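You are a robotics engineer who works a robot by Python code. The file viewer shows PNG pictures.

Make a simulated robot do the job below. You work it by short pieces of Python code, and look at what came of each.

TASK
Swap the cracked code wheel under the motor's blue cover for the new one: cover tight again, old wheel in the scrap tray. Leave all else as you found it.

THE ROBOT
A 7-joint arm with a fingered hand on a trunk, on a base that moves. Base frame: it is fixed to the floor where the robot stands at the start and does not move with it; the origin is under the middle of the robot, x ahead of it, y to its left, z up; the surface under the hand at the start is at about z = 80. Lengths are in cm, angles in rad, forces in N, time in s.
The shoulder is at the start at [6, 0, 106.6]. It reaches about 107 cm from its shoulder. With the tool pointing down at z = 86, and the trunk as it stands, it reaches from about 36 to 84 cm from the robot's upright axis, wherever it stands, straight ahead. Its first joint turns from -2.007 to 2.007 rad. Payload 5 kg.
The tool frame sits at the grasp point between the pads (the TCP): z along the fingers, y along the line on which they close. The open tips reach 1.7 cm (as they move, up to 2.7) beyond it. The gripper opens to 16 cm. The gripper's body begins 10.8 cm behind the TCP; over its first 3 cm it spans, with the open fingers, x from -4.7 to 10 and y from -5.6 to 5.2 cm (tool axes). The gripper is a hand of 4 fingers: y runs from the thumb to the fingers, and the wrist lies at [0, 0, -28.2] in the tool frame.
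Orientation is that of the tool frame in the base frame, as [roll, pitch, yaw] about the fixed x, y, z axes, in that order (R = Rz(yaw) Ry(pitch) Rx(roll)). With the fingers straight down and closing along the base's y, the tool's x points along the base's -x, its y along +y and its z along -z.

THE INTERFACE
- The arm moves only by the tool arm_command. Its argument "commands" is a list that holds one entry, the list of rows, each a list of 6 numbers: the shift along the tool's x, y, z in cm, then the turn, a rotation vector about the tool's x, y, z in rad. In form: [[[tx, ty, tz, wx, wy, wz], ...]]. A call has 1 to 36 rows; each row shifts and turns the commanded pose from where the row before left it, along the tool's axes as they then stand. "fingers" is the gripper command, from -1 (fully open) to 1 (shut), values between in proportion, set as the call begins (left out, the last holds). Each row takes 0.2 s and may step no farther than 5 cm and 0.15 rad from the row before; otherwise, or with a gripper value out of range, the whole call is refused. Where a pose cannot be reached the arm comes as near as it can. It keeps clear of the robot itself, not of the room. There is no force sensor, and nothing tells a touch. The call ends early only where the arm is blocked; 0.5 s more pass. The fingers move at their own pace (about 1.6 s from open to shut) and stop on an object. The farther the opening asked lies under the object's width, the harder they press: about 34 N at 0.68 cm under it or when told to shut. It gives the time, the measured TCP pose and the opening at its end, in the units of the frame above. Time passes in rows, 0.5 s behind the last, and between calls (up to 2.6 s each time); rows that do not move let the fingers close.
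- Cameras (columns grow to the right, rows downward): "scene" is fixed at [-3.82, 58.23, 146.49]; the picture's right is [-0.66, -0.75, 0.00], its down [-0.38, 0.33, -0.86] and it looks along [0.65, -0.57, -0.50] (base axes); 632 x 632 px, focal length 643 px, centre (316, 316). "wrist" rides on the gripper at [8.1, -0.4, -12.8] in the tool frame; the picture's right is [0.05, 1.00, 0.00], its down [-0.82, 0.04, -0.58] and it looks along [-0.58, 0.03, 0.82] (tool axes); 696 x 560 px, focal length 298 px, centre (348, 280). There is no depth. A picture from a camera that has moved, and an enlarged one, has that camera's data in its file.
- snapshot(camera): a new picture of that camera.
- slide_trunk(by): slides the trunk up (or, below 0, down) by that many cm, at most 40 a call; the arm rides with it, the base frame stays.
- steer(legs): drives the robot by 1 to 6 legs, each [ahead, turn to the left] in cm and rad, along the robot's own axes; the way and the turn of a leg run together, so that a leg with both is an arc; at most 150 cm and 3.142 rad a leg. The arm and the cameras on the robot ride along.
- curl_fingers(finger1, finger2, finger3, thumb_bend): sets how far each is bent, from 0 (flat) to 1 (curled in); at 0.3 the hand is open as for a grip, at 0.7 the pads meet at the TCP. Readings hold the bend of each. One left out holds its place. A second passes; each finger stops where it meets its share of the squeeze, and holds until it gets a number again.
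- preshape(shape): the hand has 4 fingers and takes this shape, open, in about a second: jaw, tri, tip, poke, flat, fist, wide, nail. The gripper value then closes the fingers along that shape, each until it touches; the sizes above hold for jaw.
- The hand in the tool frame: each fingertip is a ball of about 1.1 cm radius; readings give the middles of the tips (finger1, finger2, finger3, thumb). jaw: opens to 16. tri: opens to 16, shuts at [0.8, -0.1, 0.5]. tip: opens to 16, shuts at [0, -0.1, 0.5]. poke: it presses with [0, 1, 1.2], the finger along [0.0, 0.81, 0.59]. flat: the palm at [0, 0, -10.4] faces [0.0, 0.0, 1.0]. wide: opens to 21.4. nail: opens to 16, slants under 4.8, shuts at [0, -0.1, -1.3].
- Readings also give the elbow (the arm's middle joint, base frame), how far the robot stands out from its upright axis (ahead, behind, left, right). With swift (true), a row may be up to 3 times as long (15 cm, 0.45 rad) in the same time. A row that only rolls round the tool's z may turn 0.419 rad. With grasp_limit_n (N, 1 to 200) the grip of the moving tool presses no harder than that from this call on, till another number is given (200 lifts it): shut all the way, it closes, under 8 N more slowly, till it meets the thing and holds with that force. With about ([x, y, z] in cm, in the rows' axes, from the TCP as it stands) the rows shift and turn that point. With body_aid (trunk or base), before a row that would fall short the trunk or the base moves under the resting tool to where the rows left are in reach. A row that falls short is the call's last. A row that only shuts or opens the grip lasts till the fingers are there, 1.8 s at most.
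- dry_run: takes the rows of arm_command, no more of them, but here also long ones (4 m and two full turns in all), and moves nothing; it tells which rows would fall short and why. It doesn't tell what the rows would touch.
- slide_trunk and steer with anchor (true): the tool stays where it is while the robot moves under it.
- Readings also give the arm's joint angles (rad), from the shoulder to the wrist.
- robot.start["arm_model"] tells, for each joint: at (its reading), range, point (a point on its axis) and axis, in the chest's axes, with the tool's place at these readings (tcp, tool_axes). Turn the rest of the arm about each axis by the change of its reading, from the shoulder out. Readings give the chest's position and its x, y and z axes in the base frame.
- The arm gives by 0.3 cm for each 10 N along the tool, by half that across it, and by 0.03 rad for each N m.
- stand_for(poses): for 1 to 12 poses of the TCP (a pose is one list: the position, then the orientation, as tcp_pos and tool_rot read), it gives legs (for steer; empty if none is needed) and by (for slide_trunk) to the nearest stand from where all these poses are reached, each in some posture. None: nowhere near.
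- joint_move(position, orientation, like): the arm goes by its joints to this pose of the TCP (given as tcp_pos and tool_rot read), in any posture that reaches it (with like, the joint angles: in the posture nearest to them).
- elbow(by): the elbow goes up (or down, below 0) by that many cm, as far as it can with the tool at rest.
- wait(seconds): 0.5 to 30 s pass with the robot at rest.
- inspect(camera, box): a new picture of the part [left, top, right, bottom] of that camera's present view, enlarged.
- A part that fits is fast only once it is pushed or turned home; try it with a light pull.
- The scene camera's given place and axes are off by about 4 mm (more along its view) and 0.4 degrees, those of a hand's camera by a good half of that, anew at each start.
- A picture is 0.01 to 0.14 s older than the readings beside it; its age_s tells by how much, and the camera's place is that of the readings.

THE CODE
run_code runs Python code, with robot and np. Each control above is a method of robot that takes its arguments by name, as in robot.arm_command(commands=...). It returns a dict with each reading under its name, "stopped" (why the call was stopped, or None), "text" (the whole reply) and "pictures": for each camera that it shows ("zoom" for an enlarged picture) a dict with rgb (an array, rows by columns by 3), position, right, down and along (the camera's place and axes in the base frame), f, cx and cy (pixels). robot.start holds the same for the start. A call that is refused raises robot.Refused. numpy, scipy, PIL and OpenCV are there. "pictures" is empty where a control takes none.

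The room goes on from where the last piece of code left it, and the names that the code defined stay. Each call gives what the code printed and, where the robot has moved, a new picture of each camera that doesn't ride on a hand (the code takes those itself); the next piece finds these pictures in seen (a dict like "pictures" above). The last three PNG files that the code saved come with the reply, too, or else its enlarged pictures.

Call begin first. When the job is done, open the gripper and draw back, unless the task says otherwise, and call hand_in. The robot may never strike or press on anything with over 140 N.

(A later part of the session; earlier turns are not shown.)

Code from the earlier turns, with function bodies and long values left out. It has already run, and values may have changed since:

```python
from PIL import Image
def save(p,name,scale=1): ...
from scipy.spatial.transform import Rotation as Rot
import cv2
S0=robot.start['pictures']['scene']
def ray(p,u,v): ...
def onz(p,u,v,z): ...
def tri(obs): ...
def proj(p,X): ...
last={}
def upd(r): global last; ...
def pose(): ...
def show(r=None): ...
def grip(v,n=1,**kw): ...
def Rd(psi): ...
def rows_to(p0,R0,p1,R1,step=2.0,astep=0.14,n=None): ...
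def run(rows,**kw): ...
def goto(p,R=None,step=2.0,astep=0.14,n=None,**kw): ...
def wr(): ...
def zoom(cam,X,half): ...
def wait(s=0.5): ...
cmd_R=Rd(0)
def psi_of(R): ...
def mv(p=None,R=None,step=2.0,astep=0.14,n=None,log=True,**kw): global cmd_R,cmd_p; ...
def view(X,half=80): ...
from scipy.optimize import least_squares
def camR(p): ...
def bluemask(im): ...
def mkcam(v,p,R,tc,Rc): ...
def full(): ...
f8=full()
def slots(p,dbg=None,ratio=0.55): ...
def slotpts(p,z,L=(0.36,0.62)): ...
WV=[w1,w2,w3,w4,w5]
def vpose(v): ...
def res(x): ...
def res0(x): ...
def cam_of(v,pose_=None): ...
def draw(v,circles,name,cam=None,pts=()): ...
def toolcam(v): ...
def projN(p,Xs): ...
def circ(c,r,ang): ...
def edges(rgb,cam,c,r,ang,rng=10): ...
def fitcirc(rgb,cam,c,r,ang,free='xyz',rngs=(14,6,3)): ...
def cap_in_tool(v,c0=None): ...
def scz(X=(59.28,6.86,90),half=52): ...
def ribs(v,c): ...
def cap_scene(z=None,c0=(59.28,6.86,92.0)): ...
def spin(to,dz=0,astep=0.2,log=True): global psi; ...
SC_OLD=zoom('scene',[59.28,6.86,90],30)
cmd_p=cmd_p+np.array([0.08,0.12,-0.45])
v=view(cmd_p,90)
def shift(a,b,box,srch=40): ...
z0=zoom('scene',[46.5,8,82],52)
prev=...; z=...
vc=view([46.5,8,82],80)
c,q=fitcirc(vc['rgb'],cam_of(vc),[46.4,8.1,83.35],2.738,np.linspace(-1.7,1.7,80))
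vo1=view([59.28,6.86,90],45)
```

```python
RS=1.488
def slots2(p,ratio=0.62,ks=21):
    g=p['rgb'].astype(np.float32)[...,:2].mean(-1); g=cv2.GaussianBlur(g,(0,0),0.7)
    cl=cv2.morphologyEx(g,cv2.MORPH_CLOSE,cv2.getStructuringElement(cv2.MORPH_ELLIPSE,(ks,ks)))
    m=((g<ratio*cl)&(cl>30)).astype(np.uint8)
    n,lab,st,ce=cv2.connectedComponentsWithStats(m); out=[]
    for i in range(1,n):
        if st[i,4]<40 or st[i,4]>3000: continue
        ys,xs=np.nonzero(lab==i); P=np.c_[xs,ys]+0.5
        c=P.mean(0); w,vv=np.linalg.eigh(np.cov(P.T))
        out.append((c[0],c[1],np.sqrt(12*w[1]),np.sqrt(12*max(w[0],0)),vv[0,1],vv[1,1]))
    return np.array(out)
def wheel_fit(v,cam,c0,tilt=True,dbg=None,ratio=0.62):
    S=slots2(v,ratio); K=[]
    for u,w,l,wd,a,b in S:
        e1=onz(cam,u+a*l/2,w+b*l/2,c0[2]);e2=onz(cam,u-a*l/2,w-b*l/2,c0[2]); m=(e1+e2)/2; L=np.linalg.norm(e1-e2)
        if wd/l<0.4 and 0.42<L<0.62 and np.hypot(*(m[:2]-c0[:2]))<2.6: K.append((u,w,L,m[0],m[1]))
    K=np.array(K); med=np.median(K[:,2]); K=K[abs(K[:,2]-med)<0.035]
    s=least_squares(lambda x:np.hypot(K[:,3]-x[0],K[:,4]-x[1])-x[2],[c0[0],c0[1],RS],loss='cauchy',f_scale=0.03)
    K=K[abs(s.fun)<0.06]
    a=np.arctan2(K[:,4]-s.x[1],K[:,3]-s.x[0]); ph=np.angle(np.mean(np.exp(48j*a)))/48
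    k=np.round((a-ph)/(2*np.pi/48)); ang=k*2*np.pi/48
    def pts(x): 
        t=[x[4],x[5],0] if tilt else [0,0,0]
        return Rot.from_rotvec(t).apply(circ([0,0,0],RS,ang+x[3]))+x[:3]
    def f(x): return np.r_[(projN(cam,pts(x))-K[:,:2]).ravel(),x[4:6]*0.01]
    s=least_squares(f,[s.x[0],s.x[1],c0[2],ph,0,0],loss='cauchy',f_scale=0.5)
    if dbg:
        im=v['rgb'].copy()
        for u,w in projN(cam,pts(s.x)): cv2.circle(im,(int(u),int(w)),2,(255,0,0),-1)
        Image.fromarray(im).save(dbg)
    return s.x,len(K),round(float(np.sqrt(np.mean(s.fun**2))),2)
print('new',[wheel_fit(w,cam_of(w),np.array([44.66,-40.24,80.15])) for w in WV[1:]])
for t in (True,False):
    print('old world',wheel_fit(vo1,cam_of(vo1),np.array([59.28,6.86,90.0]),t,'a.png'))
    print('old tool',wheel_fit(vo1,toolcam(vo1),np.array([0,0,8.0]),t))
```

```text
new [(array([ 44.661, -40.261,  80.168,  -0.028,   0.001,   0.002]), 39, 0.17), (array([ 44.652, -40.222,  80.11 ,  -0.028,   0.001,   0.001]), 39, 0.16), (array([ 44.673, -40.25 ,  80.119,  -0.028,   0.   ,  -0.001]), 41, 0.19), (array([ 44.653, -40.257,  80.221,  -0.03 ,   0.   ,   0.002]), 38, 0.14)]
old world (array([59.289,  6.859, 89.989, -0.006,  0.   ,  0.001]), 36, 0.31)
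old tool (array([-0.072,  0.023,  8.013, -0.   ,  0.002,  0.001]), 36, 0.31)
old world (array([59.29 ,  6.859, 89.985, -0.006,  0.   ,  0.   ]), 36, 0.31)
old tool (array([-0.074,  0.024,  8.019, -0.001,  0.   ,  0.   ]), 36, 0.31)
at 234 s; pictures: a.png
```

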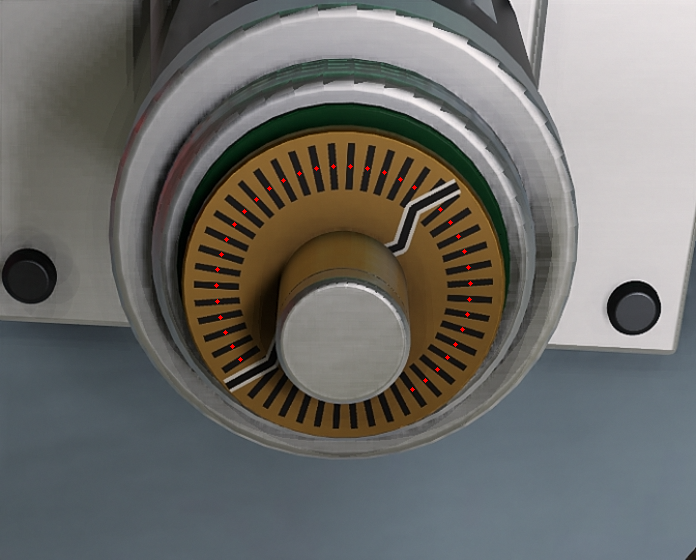

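```python
SH=np.array([59.29,6.86,89.99])
SC_SEAT=zoom('scene',[59.28,6.86,90],30)
spin(-0.68,astep=0.12); grip(0.6)
mv([59.25,6.8,94],step=1); mv([59.25,6.8,92.5],step=0.5); wait(); show()
v=view(SH,55); w=wheel_fit(v,toolcam(v),np.array([0,0,2.5])); print(w); save(v,'a.png'); save(scz((59.28,6.86,91),40),'b.png')
```

```text
cmd [59.25  6.8  98.  ] psi -0.68 err [-0.02  0.    0.04] [-0.    -0.003 -0.005] w 5.61 j7 -1.43
cmd [59.25  6.8  94.  ] psi -0.68 err [ 0.02 -0.09  0.02] [ 0.003 -0.001  0.   ] w 3.17 j7 -1.42
cmd [59.25  6.8  92.5 ] psi -0.68 err [ 0.1  -0.07 -0.03] [ 0.003 -0.001  0.   ] w 3.17 j7 -1.42
t 240.0 pos [59.31  6.91 92.63] rot [3.139 0.001 2.462] w 3.17 j [-0.72  0.53 -0.76  1.77  0.1   1.18 -1.42]
   tips [[3.05, 12.21, -1.22], [-0.04, 2.62, 0.59], [-2.96, 12.14, -1.06], [0.04, -2.88, 0.32]] bend [0.03, 0.62, 0.04, 0.62]
(array([ 0.027, -0.027,  2.577, -0.022,  0.002, -0.   ]), 35, 0.3)
at 240 s; pictures: scene, a.png, b.png
```

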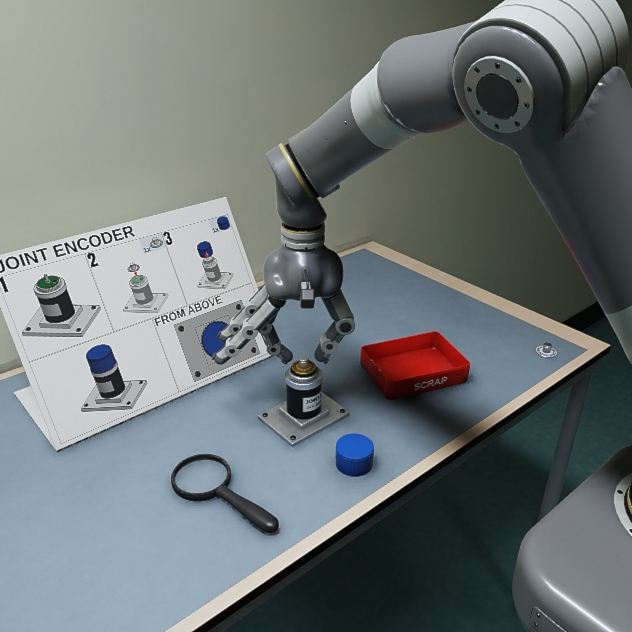

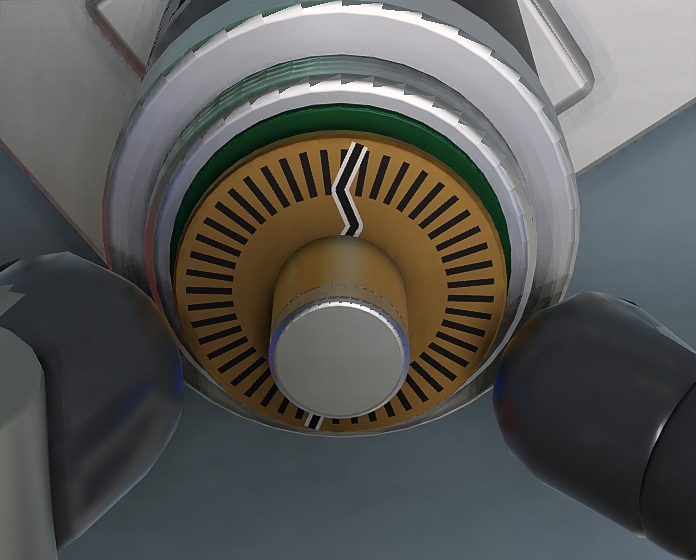

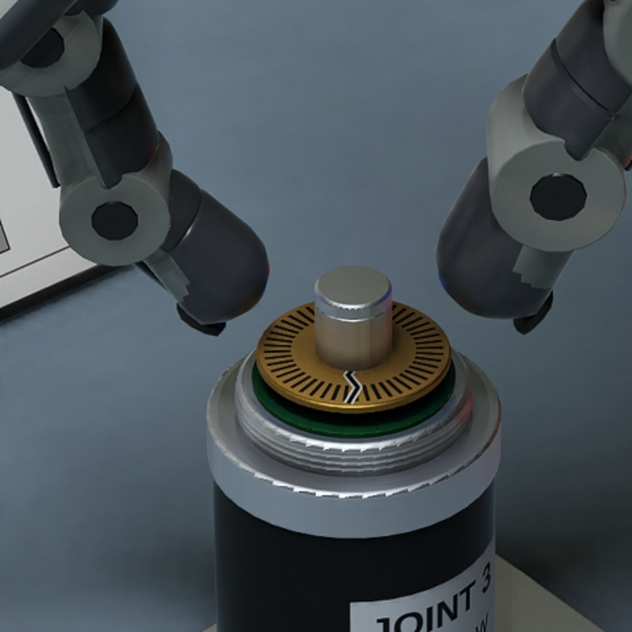

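```python
mv(cmd_p-[0,0,0.72],step=0.3); wait()
v=view(SH,55); w=wheel_fit(v,toolcam(v),np.array([0,0,1.85])); print(w); save(scz((59.28,6.86,91),40),'a.png')
grip(1,grasp_limit_n=20); wait(); show()
v=view(SH,55); 
try: w=wheel_fit(v,toolcam(v),np.array([0,0,1.85])); print(w)
except Exception as e: print(e)
save(v,'b.png'); save(scz((59.28,6.86,91),40),'c.png')
```

```text
cmd [59.25  6.8  91.78] psi -0.68 err [-0.1  -0.05  0.13] [ 0.003 -0.001  0.   ] w 3.17 j7 -1.42
(array([ 0.049,  0.007,  1.842, -0.022,  0.003,  0.001]), 31, 0.34)
t 243.4 pos [59.24  6.91 91.77] rot [3.139 0.001 2.462] w 1.53 j [-0.71  0.54 -0.75  1.78  0.12  1.17 -1.42]
   tips [[3.06, 10.72, -0.07], [0.0, 1.52, 0.44], [-3.06, 10.67, -0.2], [0.04, -1.56, 0.33]] bend [0.17, 0.68, 0.17, 0.67]
(array([ 0.065,  0.042,  1.764, -0.022,  0.001, -0.003]), 16, 0.39)
at 243 s; pictures: scene, a.png, b.png, c.png
```

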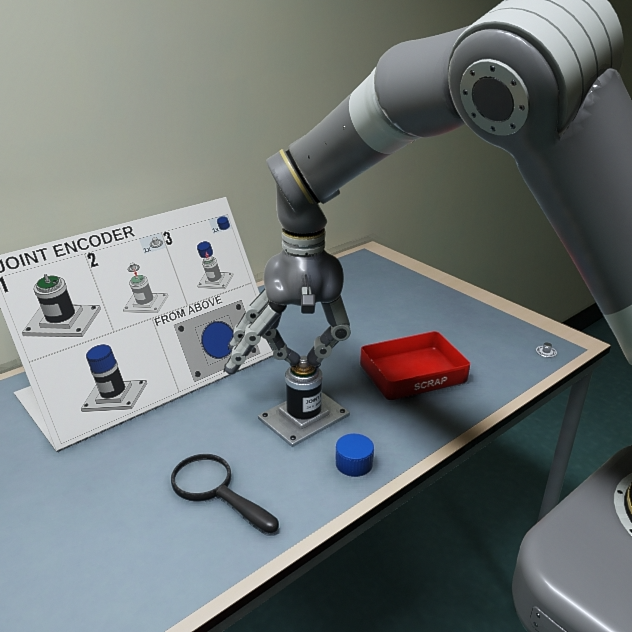

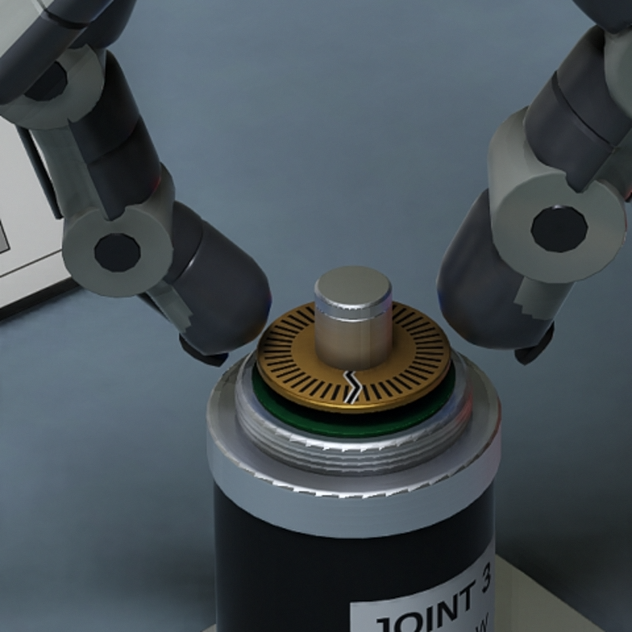

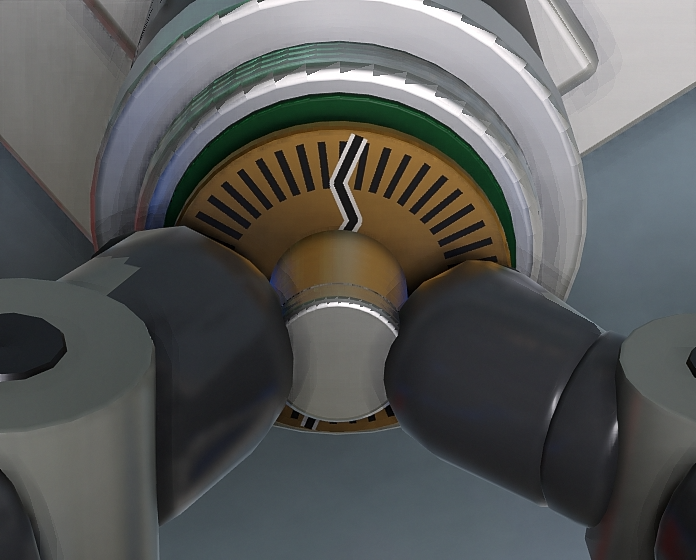

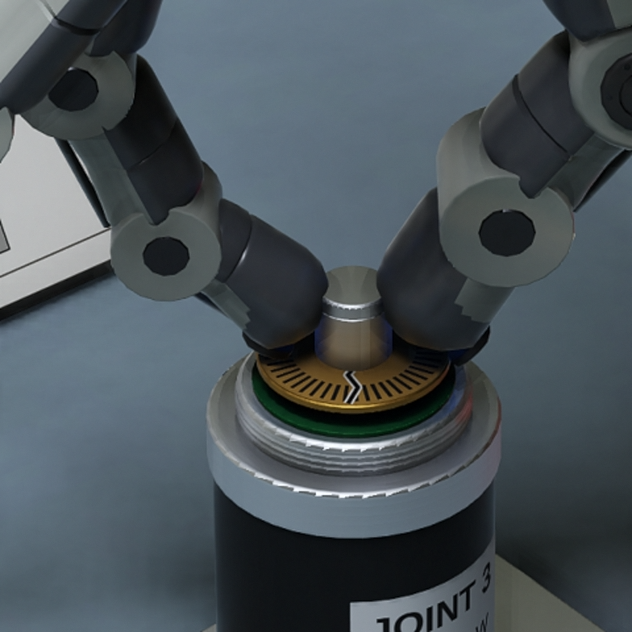

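```python
ims=[]
for dz in [0.25,0.25,0.3,0.4]:
    mv(cmd_p+[0,0,dz],n=2); wait(); z=scz((59.28,6.86,91),40); ims.append(z['rgb'])
    v=view(SH+[0,0,0.5],55)
    try: w=wheel_fit(v,toolcam(v),np.array([0,0,1.85])); print(w,last['gripper_width'])
    except Exception as e: print(e)
    if last['gripper_width']<1.0 or w[0][2]>2.05: break
Image.fromarray(np.hstack([i[150:550,150:550] for i in ims])).save('a.png'); save(v,'b.png'); show()
```

```text
cmd [59.25  6.8  92.03] psi -0.68 err [ 0.01 -0.14 -0.26] [ 0.003 -0.001  0.   ] w 1.52 j7 -1.42
(array([ 0.073,  0.037,  1.837, -0.019,  0.007, -0.   ]), 17, 0.38) 1.52
cmd [59.25  6.8  92.28] psi -0.68 err [0.2  0.01 0.41] [ 0.002 -0.007  0.   ] w 1.14 j7 -1.42
(array([ 0.108, -0.131,  2.7  , -0.022,  0.003,  0.001]), 24, 0.38) 1.02
t 246.2 pos [59.47  6.83 92.72] rot [3.136 0.004 2.462] w 1.02 j [-0.72  0.53 -0.76  1.77  0.1   1.18 -1.42]
   tips [[3.01, 9.55, 0.34], [-0.03, 1.04, 0.28], [-2.96, 9.57, 0.39], [0.04, -0.92, 0.02]] bend [0.26, 0.71, 0.26, 0.71]
at 246 s; pictures: scene, a.png, b.png
```

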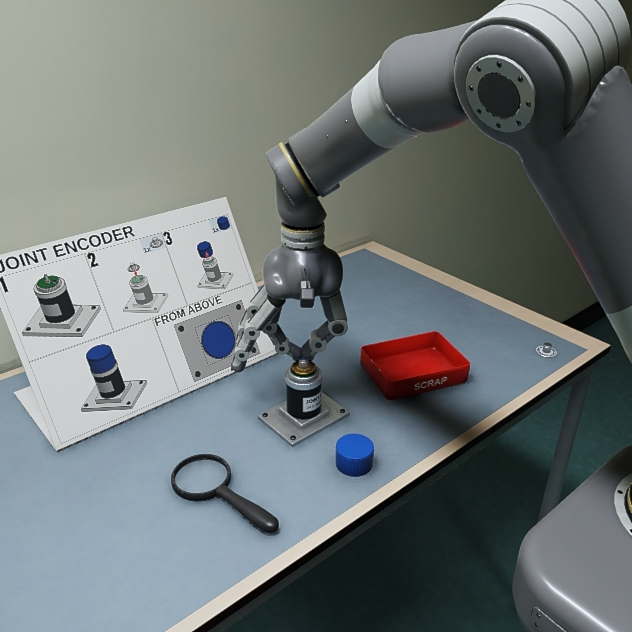

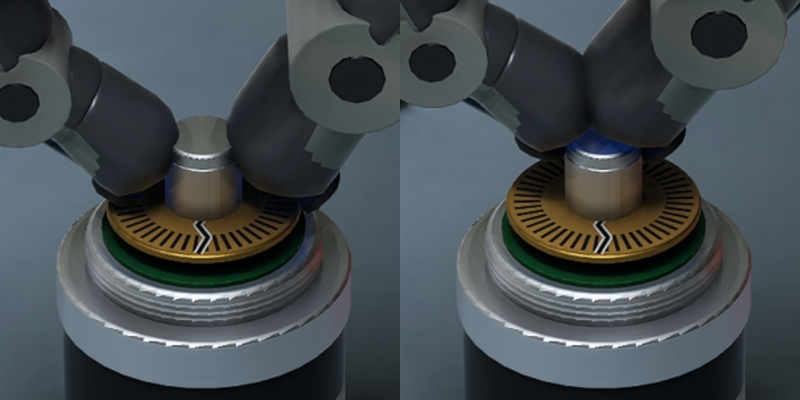

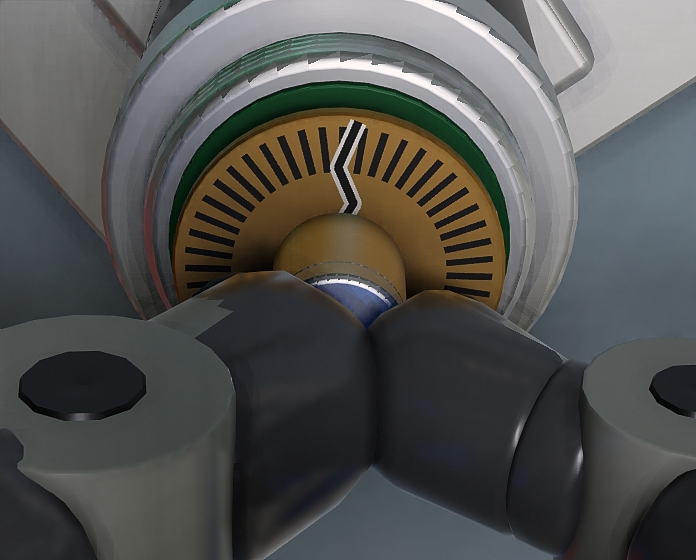

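```python
grip(0.55); mv([59.25,6.8,95],step=1); wait()
v=view(SH,55); print(wheel_fit(v,cam_of(v),SH))
upd(robot.preshape(shape='nail')); grip(0.45); wait(); show(); save(scz((59.28,6.86,94),52),'a.png')
grip(0.8); wait(); show(); save(scz((59.28,6.86,94),52),'b.png'); save(view(cmd_p,80),'c.png')
```

```text
cmd [59.25  6.8  95.  ] psi -0.68 err [-0.1  -0.05  0.04] [ 0.001 -0.002  0.   ] w 3.68 j7 -1.43
(array([59.24 ,  6.782, 89.956, -0.003,  0.001,  0.001]), 37, 0.26)
t 252.9 pos [59.17  6.77 95.03] rot [3.141 0.001 2.462] w 4.26 j [-0.74  0.5  -0.79  1.75  0.06  1.25 -1.43]
   tips [[2.98, 12.26, -1.33], [0.07, 3.27, -1.17], [-3.03, 12.49, -1.47], [0.0, -3.37, -1.45]] bend [0.02, 0.63, 0.02, 0.5]
t 255.1 pos [59.16  6.77 95.02] rot [3.141 0.001 2.462] w 1.58 j [-0.74  0.5  -0.79  1.75  0.06  1.25 -1.43]
   tips [[2.95, 12.52, -1.43], [0.02, 1.83, -1.14], [-3.06, 12.23, -1.3], [0.02, -2.04, -1.36]] bend [0.02, 0.71, 0.02, 0.57]
at 255 s; pictures: scene, a.png, b.png, c.png
```

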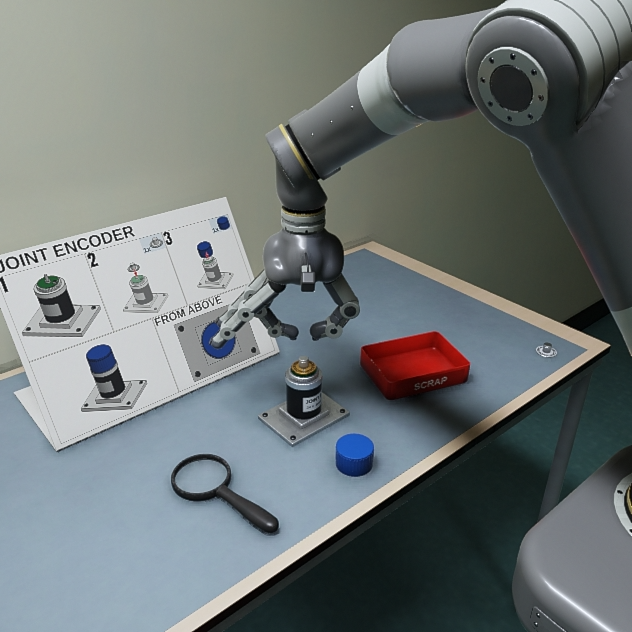

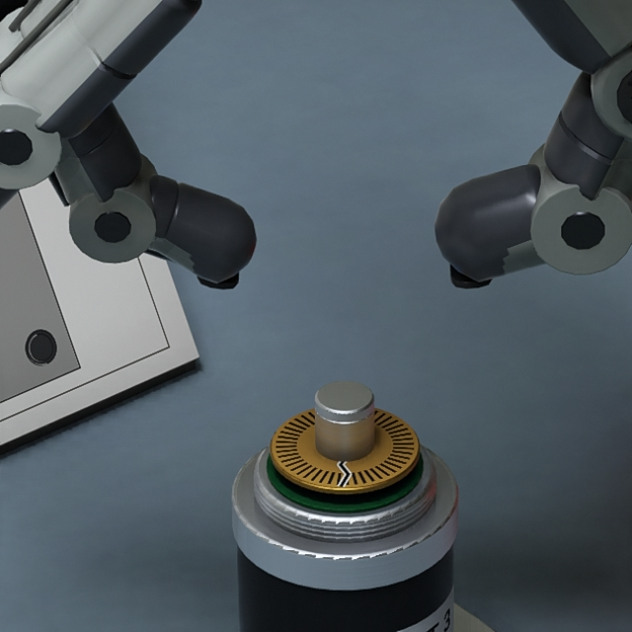

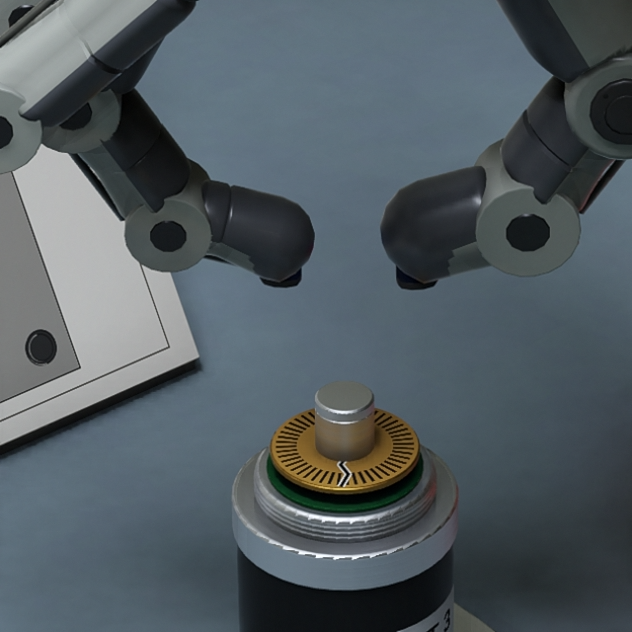

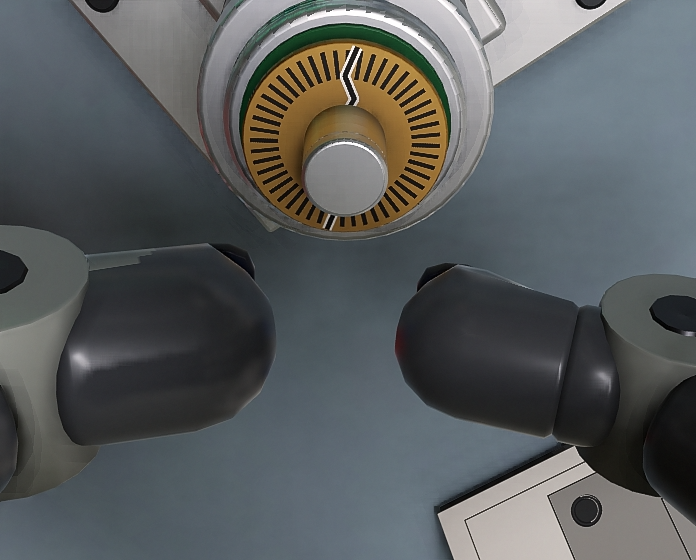

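```python
grip(0.68); wait(); show()
mv([59.33,6.9,92],step=1); mv([59.33,6.9,90.6],step=0.4); wait()
v=view(SH,55); print(wheel_fit(v,toolcam(v),np.array([0,0,0.6]))); save(v,'a.png')
z0=scz((59.28,6.86,91),40); save(z0,'b.png')
```

```text
t 256.4 pos [59.16  6.77 95.02] rot [3.141 0.001 2.462] w 2.41 j [-0.74  0.5  -0.79  1.75  0.06  1.25 -1.43]
   tips [[2.95, 12.52, -1.43], [0.0, 2.27, -1.19], [-3.06, 12.23, -1.3], [-0.02, -2.59, -1.39]] bend [0.02, 0.69, 0.02, 0.54]
cmd [59.33  6.9  92.  ] psi -0.68 err [ 0.1  -0.08  0.07] [ 0. -0.  0.] w 2.41 j7 -1.43
cmd [59.33  6.9  90.6 ] psi -0.68 err [ 0.04  0.06 -0.02] [ 0. -0.  0.] w 2.41 j7 -1.43
(array([ 0.02 , -0.131,  0.628, -0.022,  0.004,  0.003]), 23, 0.32)
at 259 s; pictures: scene, a.png, b.png
```

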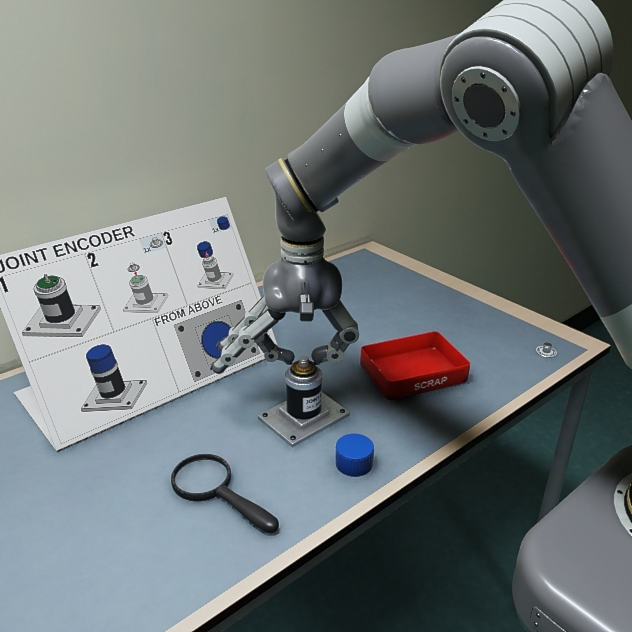

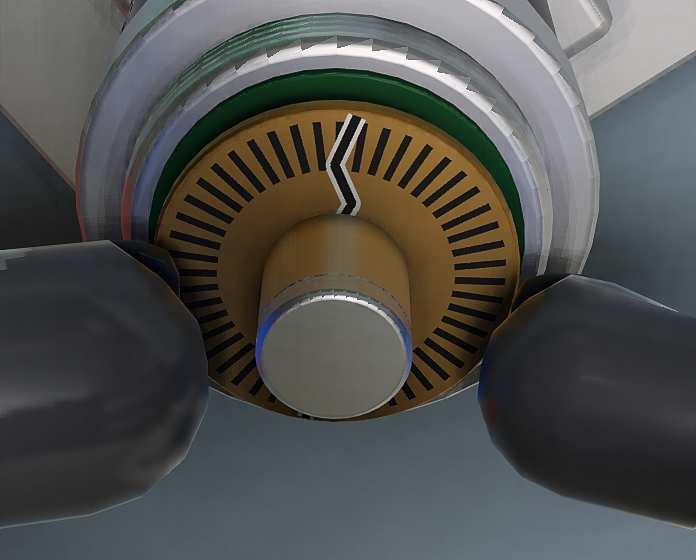

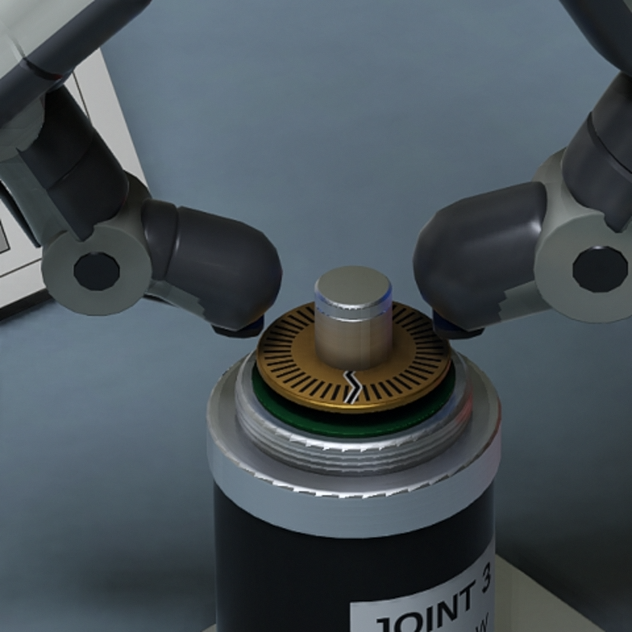

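```python
mv(cmd_p+cmd_R@np.array([0.02,-0.06,0]),n=1)
grip(0.75); wait(); show()
z0=scz((59.28,6.86,91),40)
for zz in [90.3,90.15,90.0,89.85]:
    mv([cmd_p[0],cmd_p[1],zz],n=1,log=False); wait(); z=scz((59.28,6.86,91),40)
    v=view(SH,55)
    print(zz,shift(z0,z,(40,200,260,320)),shift(z0,z,(450,180,630,320)),wheel_fit(v,toolcam(v),np.array([0,0,zz-90])))
save(v,'a.png'); save(z,'b.png'); show()
```

```text
cmd [59.277  6.866 90.6  ] psi -0.68 err [ 0.09 -0.04 -0.01] [-0.    -0.001  0.   ] w 2.41 j7 -1.43
t 260.9 pos [59.37  6.82 90.58] rot [3.141 0.001 2.462] w 2.01 j [-0.71  0.56 -0.75  1.79  0.14  1.14 -1.43]
   tips [[2.96, 12.4, -1.48], [-0.03, 1.97, -1.17], [-2.97, 12.32, -1.38], [0.03, -2.3, -1.44]] bend [0.02, 0.71, 0.02, 0.55]
90.3 [-2.29 13.2   0.87] [-2.14 14.09  1.  ] (array([ 0.025, -0.086,  0.294, -0.022,  0.002,  0.001]), 20, 0.84)
90.15 [-2.56 18.02  0.81] [-2.73 19.15  0.99] (array([ 0.025, -0.097,  0.175, -0.02 ,  0.005, -0.002]), 18, 0.4)
90.0 [-2.32 27.98  0.76] [-3.53 28.46  0.99] (array([ 0.025, -0.107, -0.032, -0.02 ,  0.005,  0.005]), 18, 0.39)
89.85 [ 0.87 33.29  0.77] [-0.23 33.69  0.99] (array([ 0.018, -0.044, -0.151, -0.02 ,  0.006,  0.001]), 17, 0.41)
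t 265.2 pos [59.3   6.88 89.79] rot [3.141 0.001 2.462] w 2.0 j [-0.7   0.57 -0.74  1.79  0.16  1.12 -1.43]
   tips [[2.97, 12.51, -1.48], [-0.03, 1.97, -1.17], [-2.99, 12.18, -1.25], [0.03, -2.3, -1.44]] bend [0.02, 0.71, 0.02, 0.55]
at 265 s; pictures: scene, a.png, b.png
```

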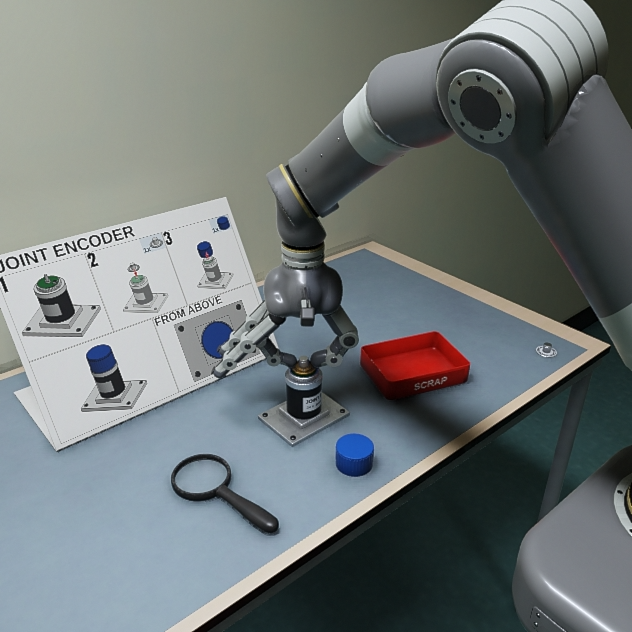

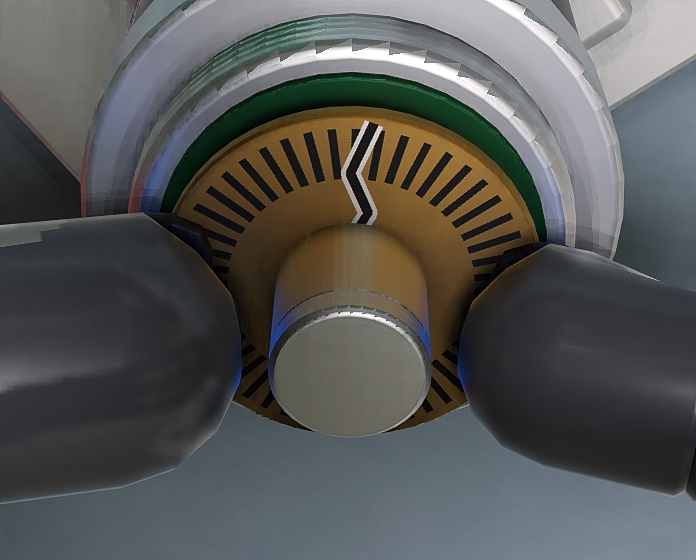

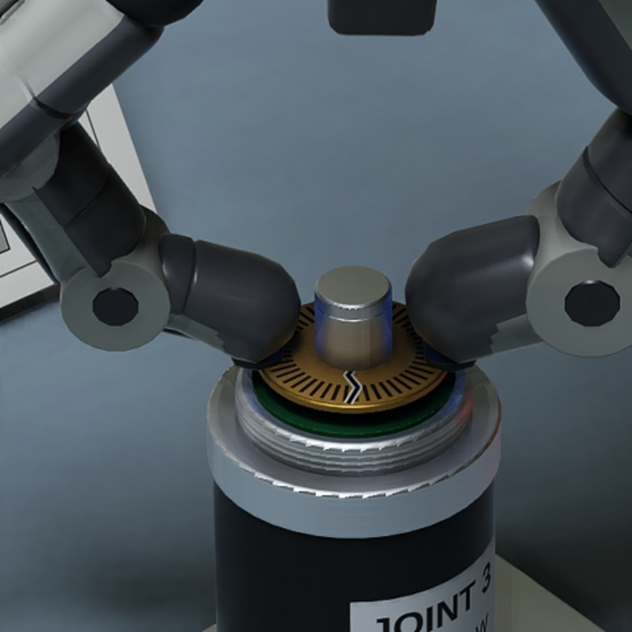

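```python
grip(1,grasp_limit_n=30); wait(); show()
v=view(SH,55); 
try: print(wheel_fit(v,toolcam(v),np.array([0,0,-0.15])))
except Exception as e: print(e)
save(v,'a.png'); save(scz((59.28,6.86,91),40),'b.png')
```

```text
t 267.3 pos [59.33  6.89 89.8 ] rot [3.137 0.002 2.464] w 0.98 j [-0.7   0.56 -0.74  1.8   0.16  1.12 -1.43]
   tips [[3.0, 9.71, 0.36], [0.08, 1.45, -1.32], [-2.98, 9.66, 0.39], [0.0, -1.61, -1.56]] bend [0.25, 0.73, 0.25, 0.58]
(array([ 0.018, -0.072, -0.226, -0.012,  0.013, -0.001]), 13, 0.45)
at 267 s; pictures: scene, a.png, b.png
```

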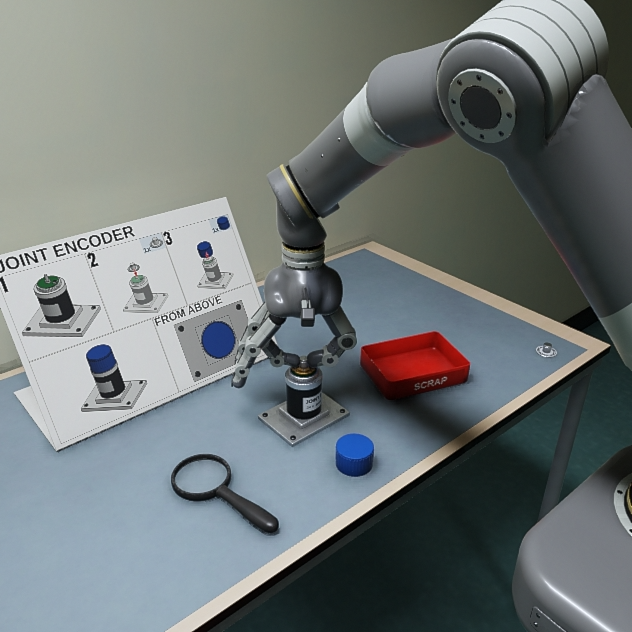

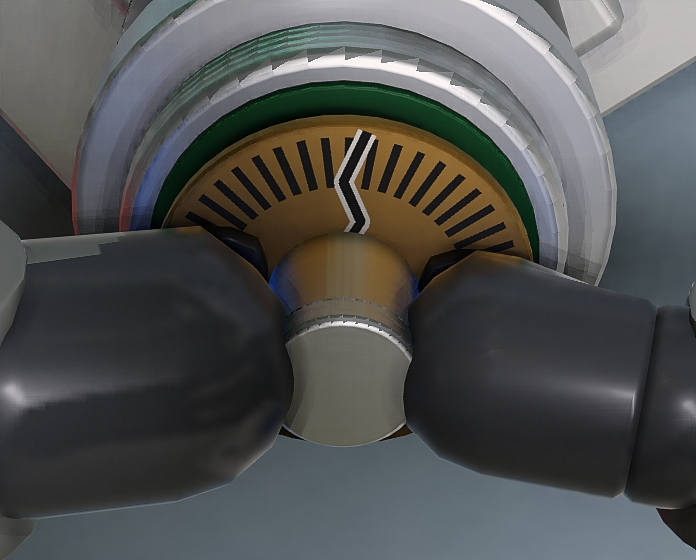

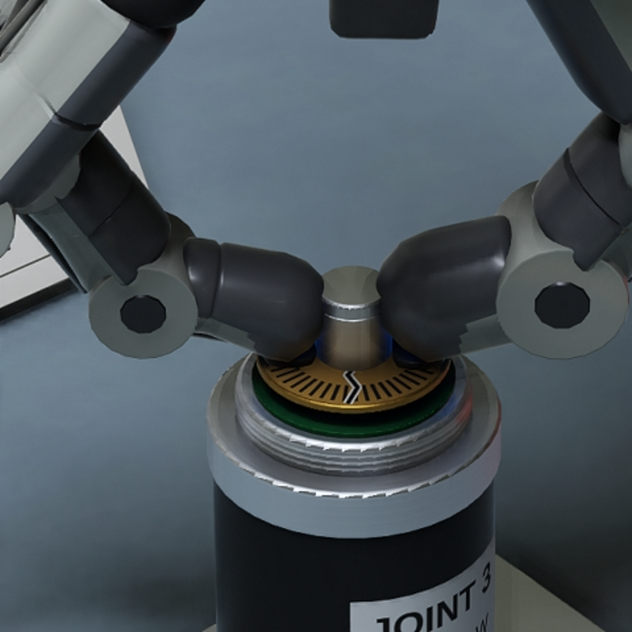

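```python
z0=scz((59.28,6.86,91),40); ims=[]
for dz in [0.15,0.15,0.15,0.15,0.15,0.2]:
    mv(cmd_p+[0,0,dz],n=1,log=False); wait(); z=scz((59.28,6.86,91),40); ims.append(z['rgb'])
    v=view(SH+[0,0,0.3],55)
    try: w=wheel_fit(v,toolcam(v),np.array([0,0,-0.15]))
    except Exception as e: print(e)
    s=shift(z0,z,(300,365,410,408),60)
    print('%.2f'%cmd_p[2],'wheel px',s,'in tool',w[0],last['fingertips'][1],last['fingertips'][3])
    if w[0][2]>0.15 or s[1]<-10: break
save(z,'b.png'); save(v,'a.png')
```

```text
90.00 wheel px [-0.05 -0.05  1.  ] in tool [ 0.016 -0.048 -0.156 -0.015  0.007  0.003] [0.0, 1.46, -1.21] [0.0, -1.61, -1.56]
90.15 wheel px [ -3.74 -17.88   0.88] in tool [ 0.018 -0.062 -0.17   0.044  0.043  0.03 ] [0.0, 1.46, -1.21] [0.0, -1.61, -1.56]
at 270 s; pictures: scene, b.png, a.png
```

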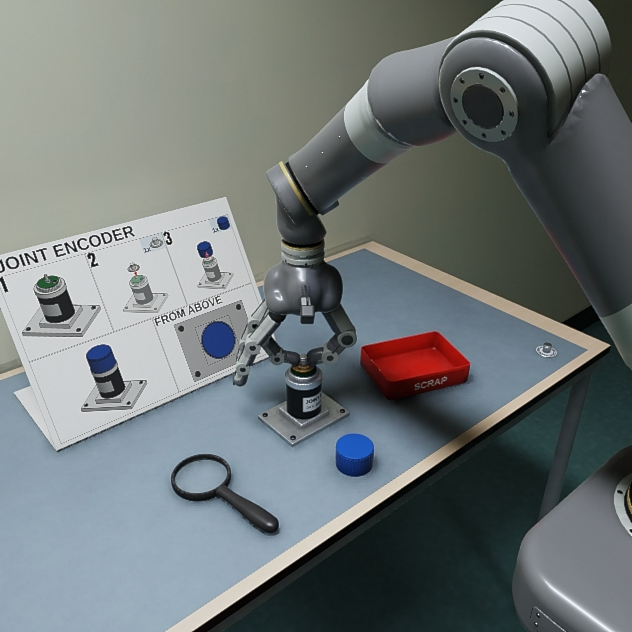

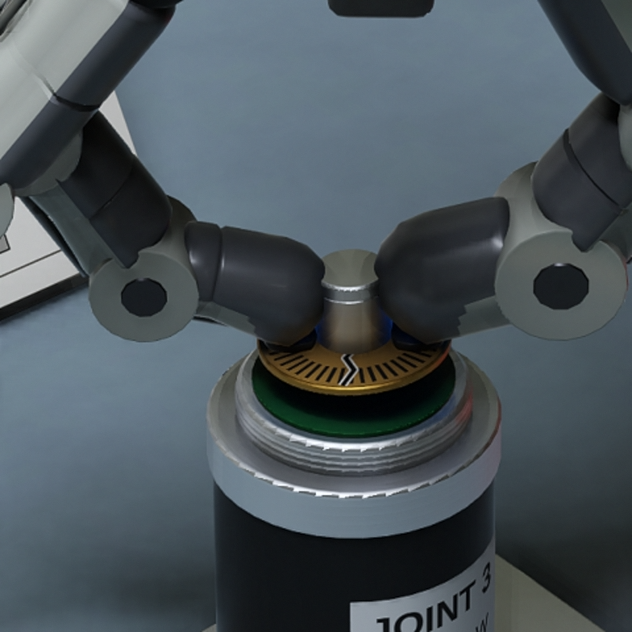

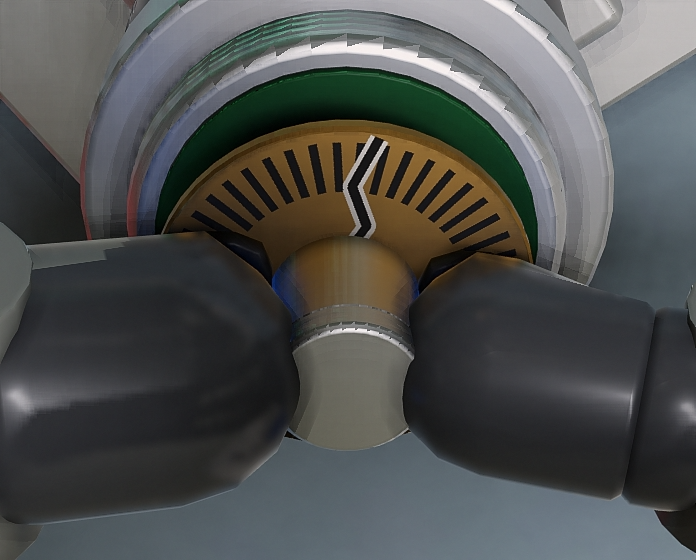

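```python
for dz in [0.4,0.5,0.8,1.5]:
    mv(cmd_p+[0,0,dz],step=0.2,log=False); wait()
    v=view(cmd_p,55)
    try: w=wheel_fit(v,toolcam(v),np.array([0,0,-0.15]))
    except Exception as e: print(e)
    print('%.2f'%cmd_p[2],'in tool',w,last['fingertips'][1],last['fingertips'][3])
save(scz((59.28,6.86,91.5),40),'a.png'); save(view(cmd_p-[0,0,1.5],70),'b.png')
```

```text
90.55 in tool (array([ 0.013, -0.058, -0.17 ,  0.047,  0.045,  0.029]), 14, 0.44) [0.0, 1.46, -1.21] [0.0, -1.61, -1.56]
91.05 in tool (array([ 0.015, -0.065, -0.172,  0.048,  0.045,  0.028]), 14, 0.41) [0.0, 1.46, -1.21] [0.0, -1.61, -1.56]
91.85 in tool (array([ 0.015, -0.066, -0.171,  0.049,  0.045,  0.029]), 14, 0.46) [0.0, 1.46, -1.21] [0.0, -1.61, -1.56]
93.35 in tool (array([ 0.013, -0.065, -0.168,  0.048,  0.043,  0.029]), 14, 0.46) [0.0, 1.46, -1.21] [0.0, -1.61, -1.56]
at 277 s; pictures: scene, a.png, b.png
```

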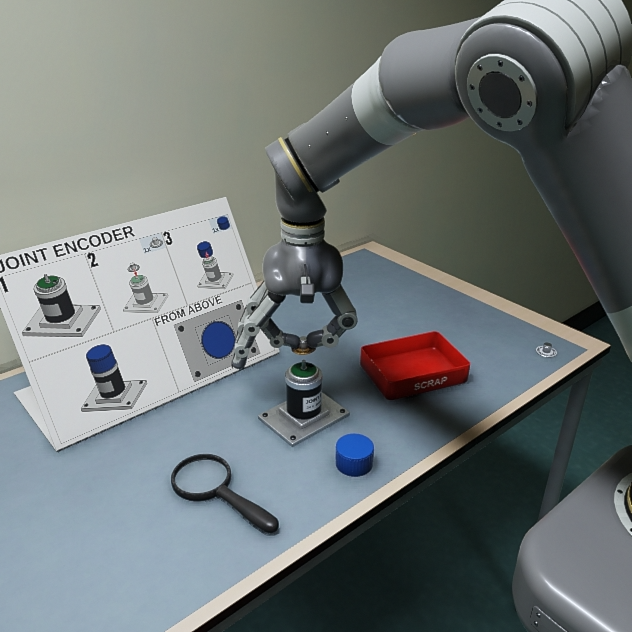

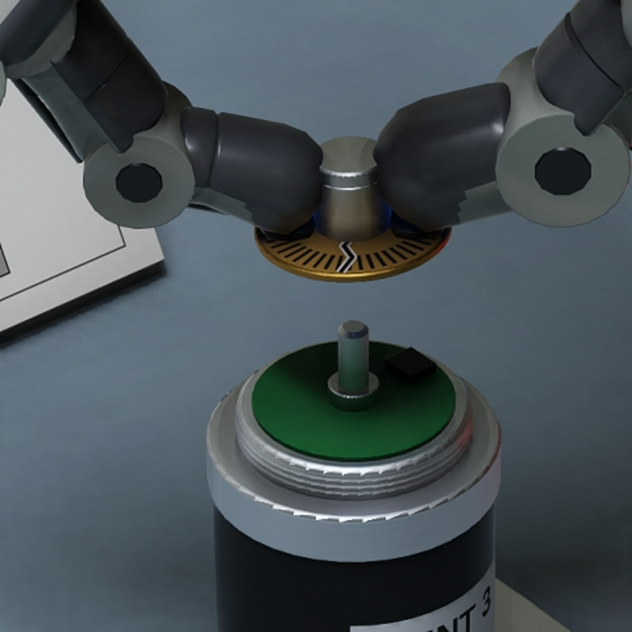

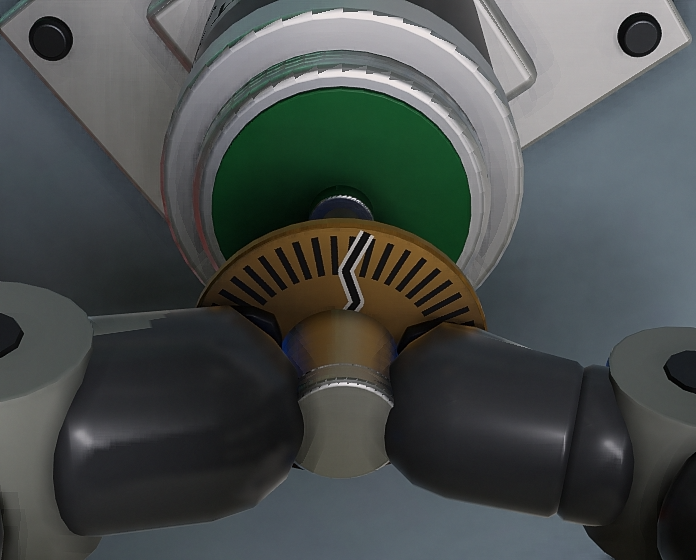

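```python
SC_BARE=zoom('scene',[59.28,6.86,90],30)
c8=cam_of(f8)
T=[tri([(c8,*a),(S0,*b)]) for a,b in [((361,148),(471,364)),((495,215),(388,384)),((433,297),(360,347)),((315,254),(437,331))]]
print(T)
TP=np.array([onz(c8,*a,83.3) for a in [(361,146),(497,215),(434,299),(313,255)]]); print(TP,TP.mean(0))
mv([59.3,6.87,96],step=1); spin(-0.36,astep=0.1); mv([56.9,-16.3,96],step=1.5); mv([56.9,-16.3,87],step=1); wait(); show()
save(wr(),'a.png'); save(zoom('scene',[57,-14,84],90),'b.png')
```

```text
[(array([ 47.199, -20.813,  84.461]), [0.156, 0.156]), (array([52.982, -6.634, 83.905]), [0.114, 0.114]), (array([ 63.677, -10.73 ,  84.129]), [0.085, 0.085]), (array([ 58.098, -24.965,  84.404]), [0.214, 0.214])]
[[ 47.399 -20.699  83.3  ]
 [ 53.324  -6.036  83.3  ]
 [ 64.73  -10.166  83.3  ]
 [ 59.122 -25.248  83.3  ]] [ 56.144 -15.537  83.3  ]
cmd [59.3   6.87 96.  ] psi -0.68 err [-0.05  0.13  0.14] [ 0.001 -0.003 -0.001] w 0.82 j7 -1.42
cmd [59.3   6.87 96.  ] psi -0.36 err [0.05 0.14 0.01] [ 0.001 -0.002 -0.002] w 0.82 j7 -1.70
cmd [ 56.9 -16.3  96. ] psi -0.36 err [-0.03  0.1  -0.13] [ 0.003  0.    -0.004] w 0.84 j7 -2.15
cmd [ 56.9 -16.3  87. ] psi -0.36 err [-0.13 -0.13 -0.04] [ 0.    -0.001 -0.004] w 0.85 j7 -2.17
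t 285.6 pos [ 56.77 -16.43  86.98] rot [3.141 0.001 2.778] w 0.85 j [-0.23  0.59 -0.69  1.83  0.19  1.04 -2.17]
   tips [[2.96, 9.56, 0.44], [0.0, 1.46, -1.21], [-2.98, 9.54, 0.44], [0.0, -1.61, -1.56]] bend [0.27, 0.73, 0.27, 0.59]
at 286 s; pictures: scene, a.png, b.png
```

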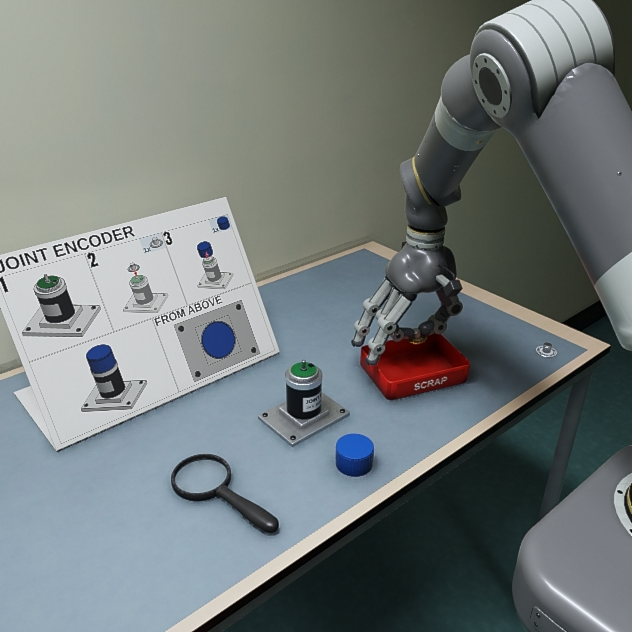

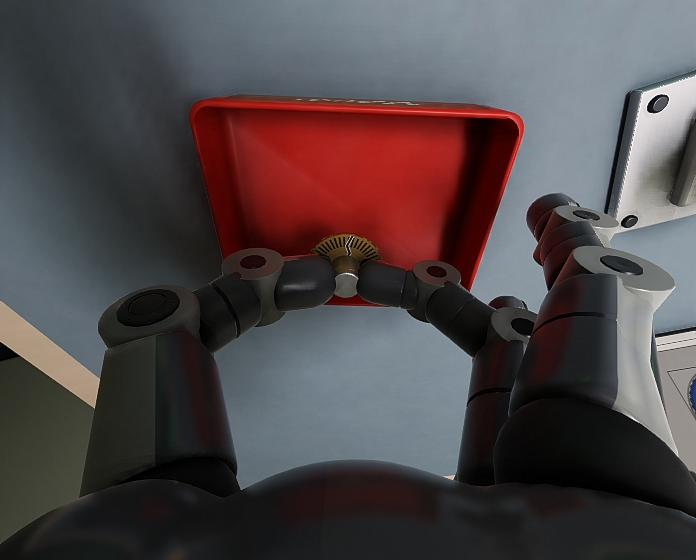

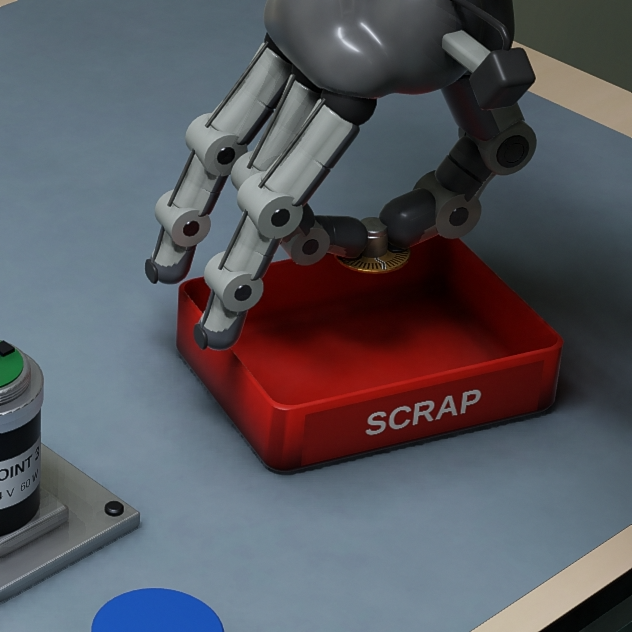

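```python
f=full(); tcam=toolcam(f)
def onx(p,u,v,x):
    o,d=ray(p,u,v); return o+d*(x-o[0])/d[0]
print('thumb IP',onx(tcam,253,263,1.35),'thumb MCP',onx(tcam,147,305,1.6),'DIP',onx(tcam,435,271,1.1),'PIP',onx(tcam,521,327,1.2))
cf=cam_of(f)
for nm,a,b in [('near -y',(196,103),(361,148)),('near +y',(520,117),(495,215))]: print(nm,tri([(cf,*a),(c8,*b)]))
for a in [(191,110),(222,255),(524,125),(481,270),(350,107),(345,306)]: print(a,onz(cf,*a,84.0),cmd_R.T@(onz(cf,*a,84.0)-cmd_p))
mv([55.6,-15.6,86.0],step=0.6)
grip(1,n=3,grasp_limit_n=10); wait(1); show()
v=view(cmd_p,55); print(wheel_fit(v,toolcam(v),np.array([0,0,-0.15]))); save(wr(),'a.png'); save(v,'b.png')
```

```text
thumb IP [ 1.35  -3.976 -2.227] thumb MCP [ 1.6   -6.492 -5.427] DIP [ 1.1    3.852 -1.764] PIP [ 1.2    6.018 -5.245]
near -y (array([ 47.794, -20.84 ,  83.607]), [0.313, 0.313])
near +y (array([53.189, -6.579, 83.783]), [0.081, 0.081])
(191, 110) [ 48.261 -21.209  84.   ] [ 6.356 -7.638  3.   ]
(222, 255) [ 55.503 -23.997  84.   ] [-1.403 -7.695  3.   ]
(524, 125) [53.585 -6.563 84.   ] [6.532 7.946 3.   ]
(481, 270) [61.397 -8.99  84.   ] [-1.633  8.426  3.   ]
(350, 107) [ 50.383 -14.167  84.   ] [ 6.851 -0.3    3.   ]
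(345, 306) [ 61.631 -18.077  84.   ] [-5.054  0.003  3.   ]
cmd [ 55.6 -15.6  86. ] psi -0.36 err [-0.08 -0.07 -0.05] [ 0.    -0.001 -0.004] w 0.85 j7 -2.16
t 288.7 pos [ 55.51 -15.67  85.95] rot [3.141 0.001 2.778] w 1.02 j [-0.24  0.58 -0.68  1.88  0.21  1.   -2.16]
   tips [[2.99, 9.39, 0.4], [0.04, 1.27, -1.34], [-3.05, 9.46, 0.37], [-0.03, -1.91, -1.42]] bend [0.28, 0.73, 0.27, 0.58]
(array([-0.008, -0.142, -0.151, -0.071, -0.023,  0.011]), 14, 0.4)
at 289 s; pictures: scene, a.png, b.png
```

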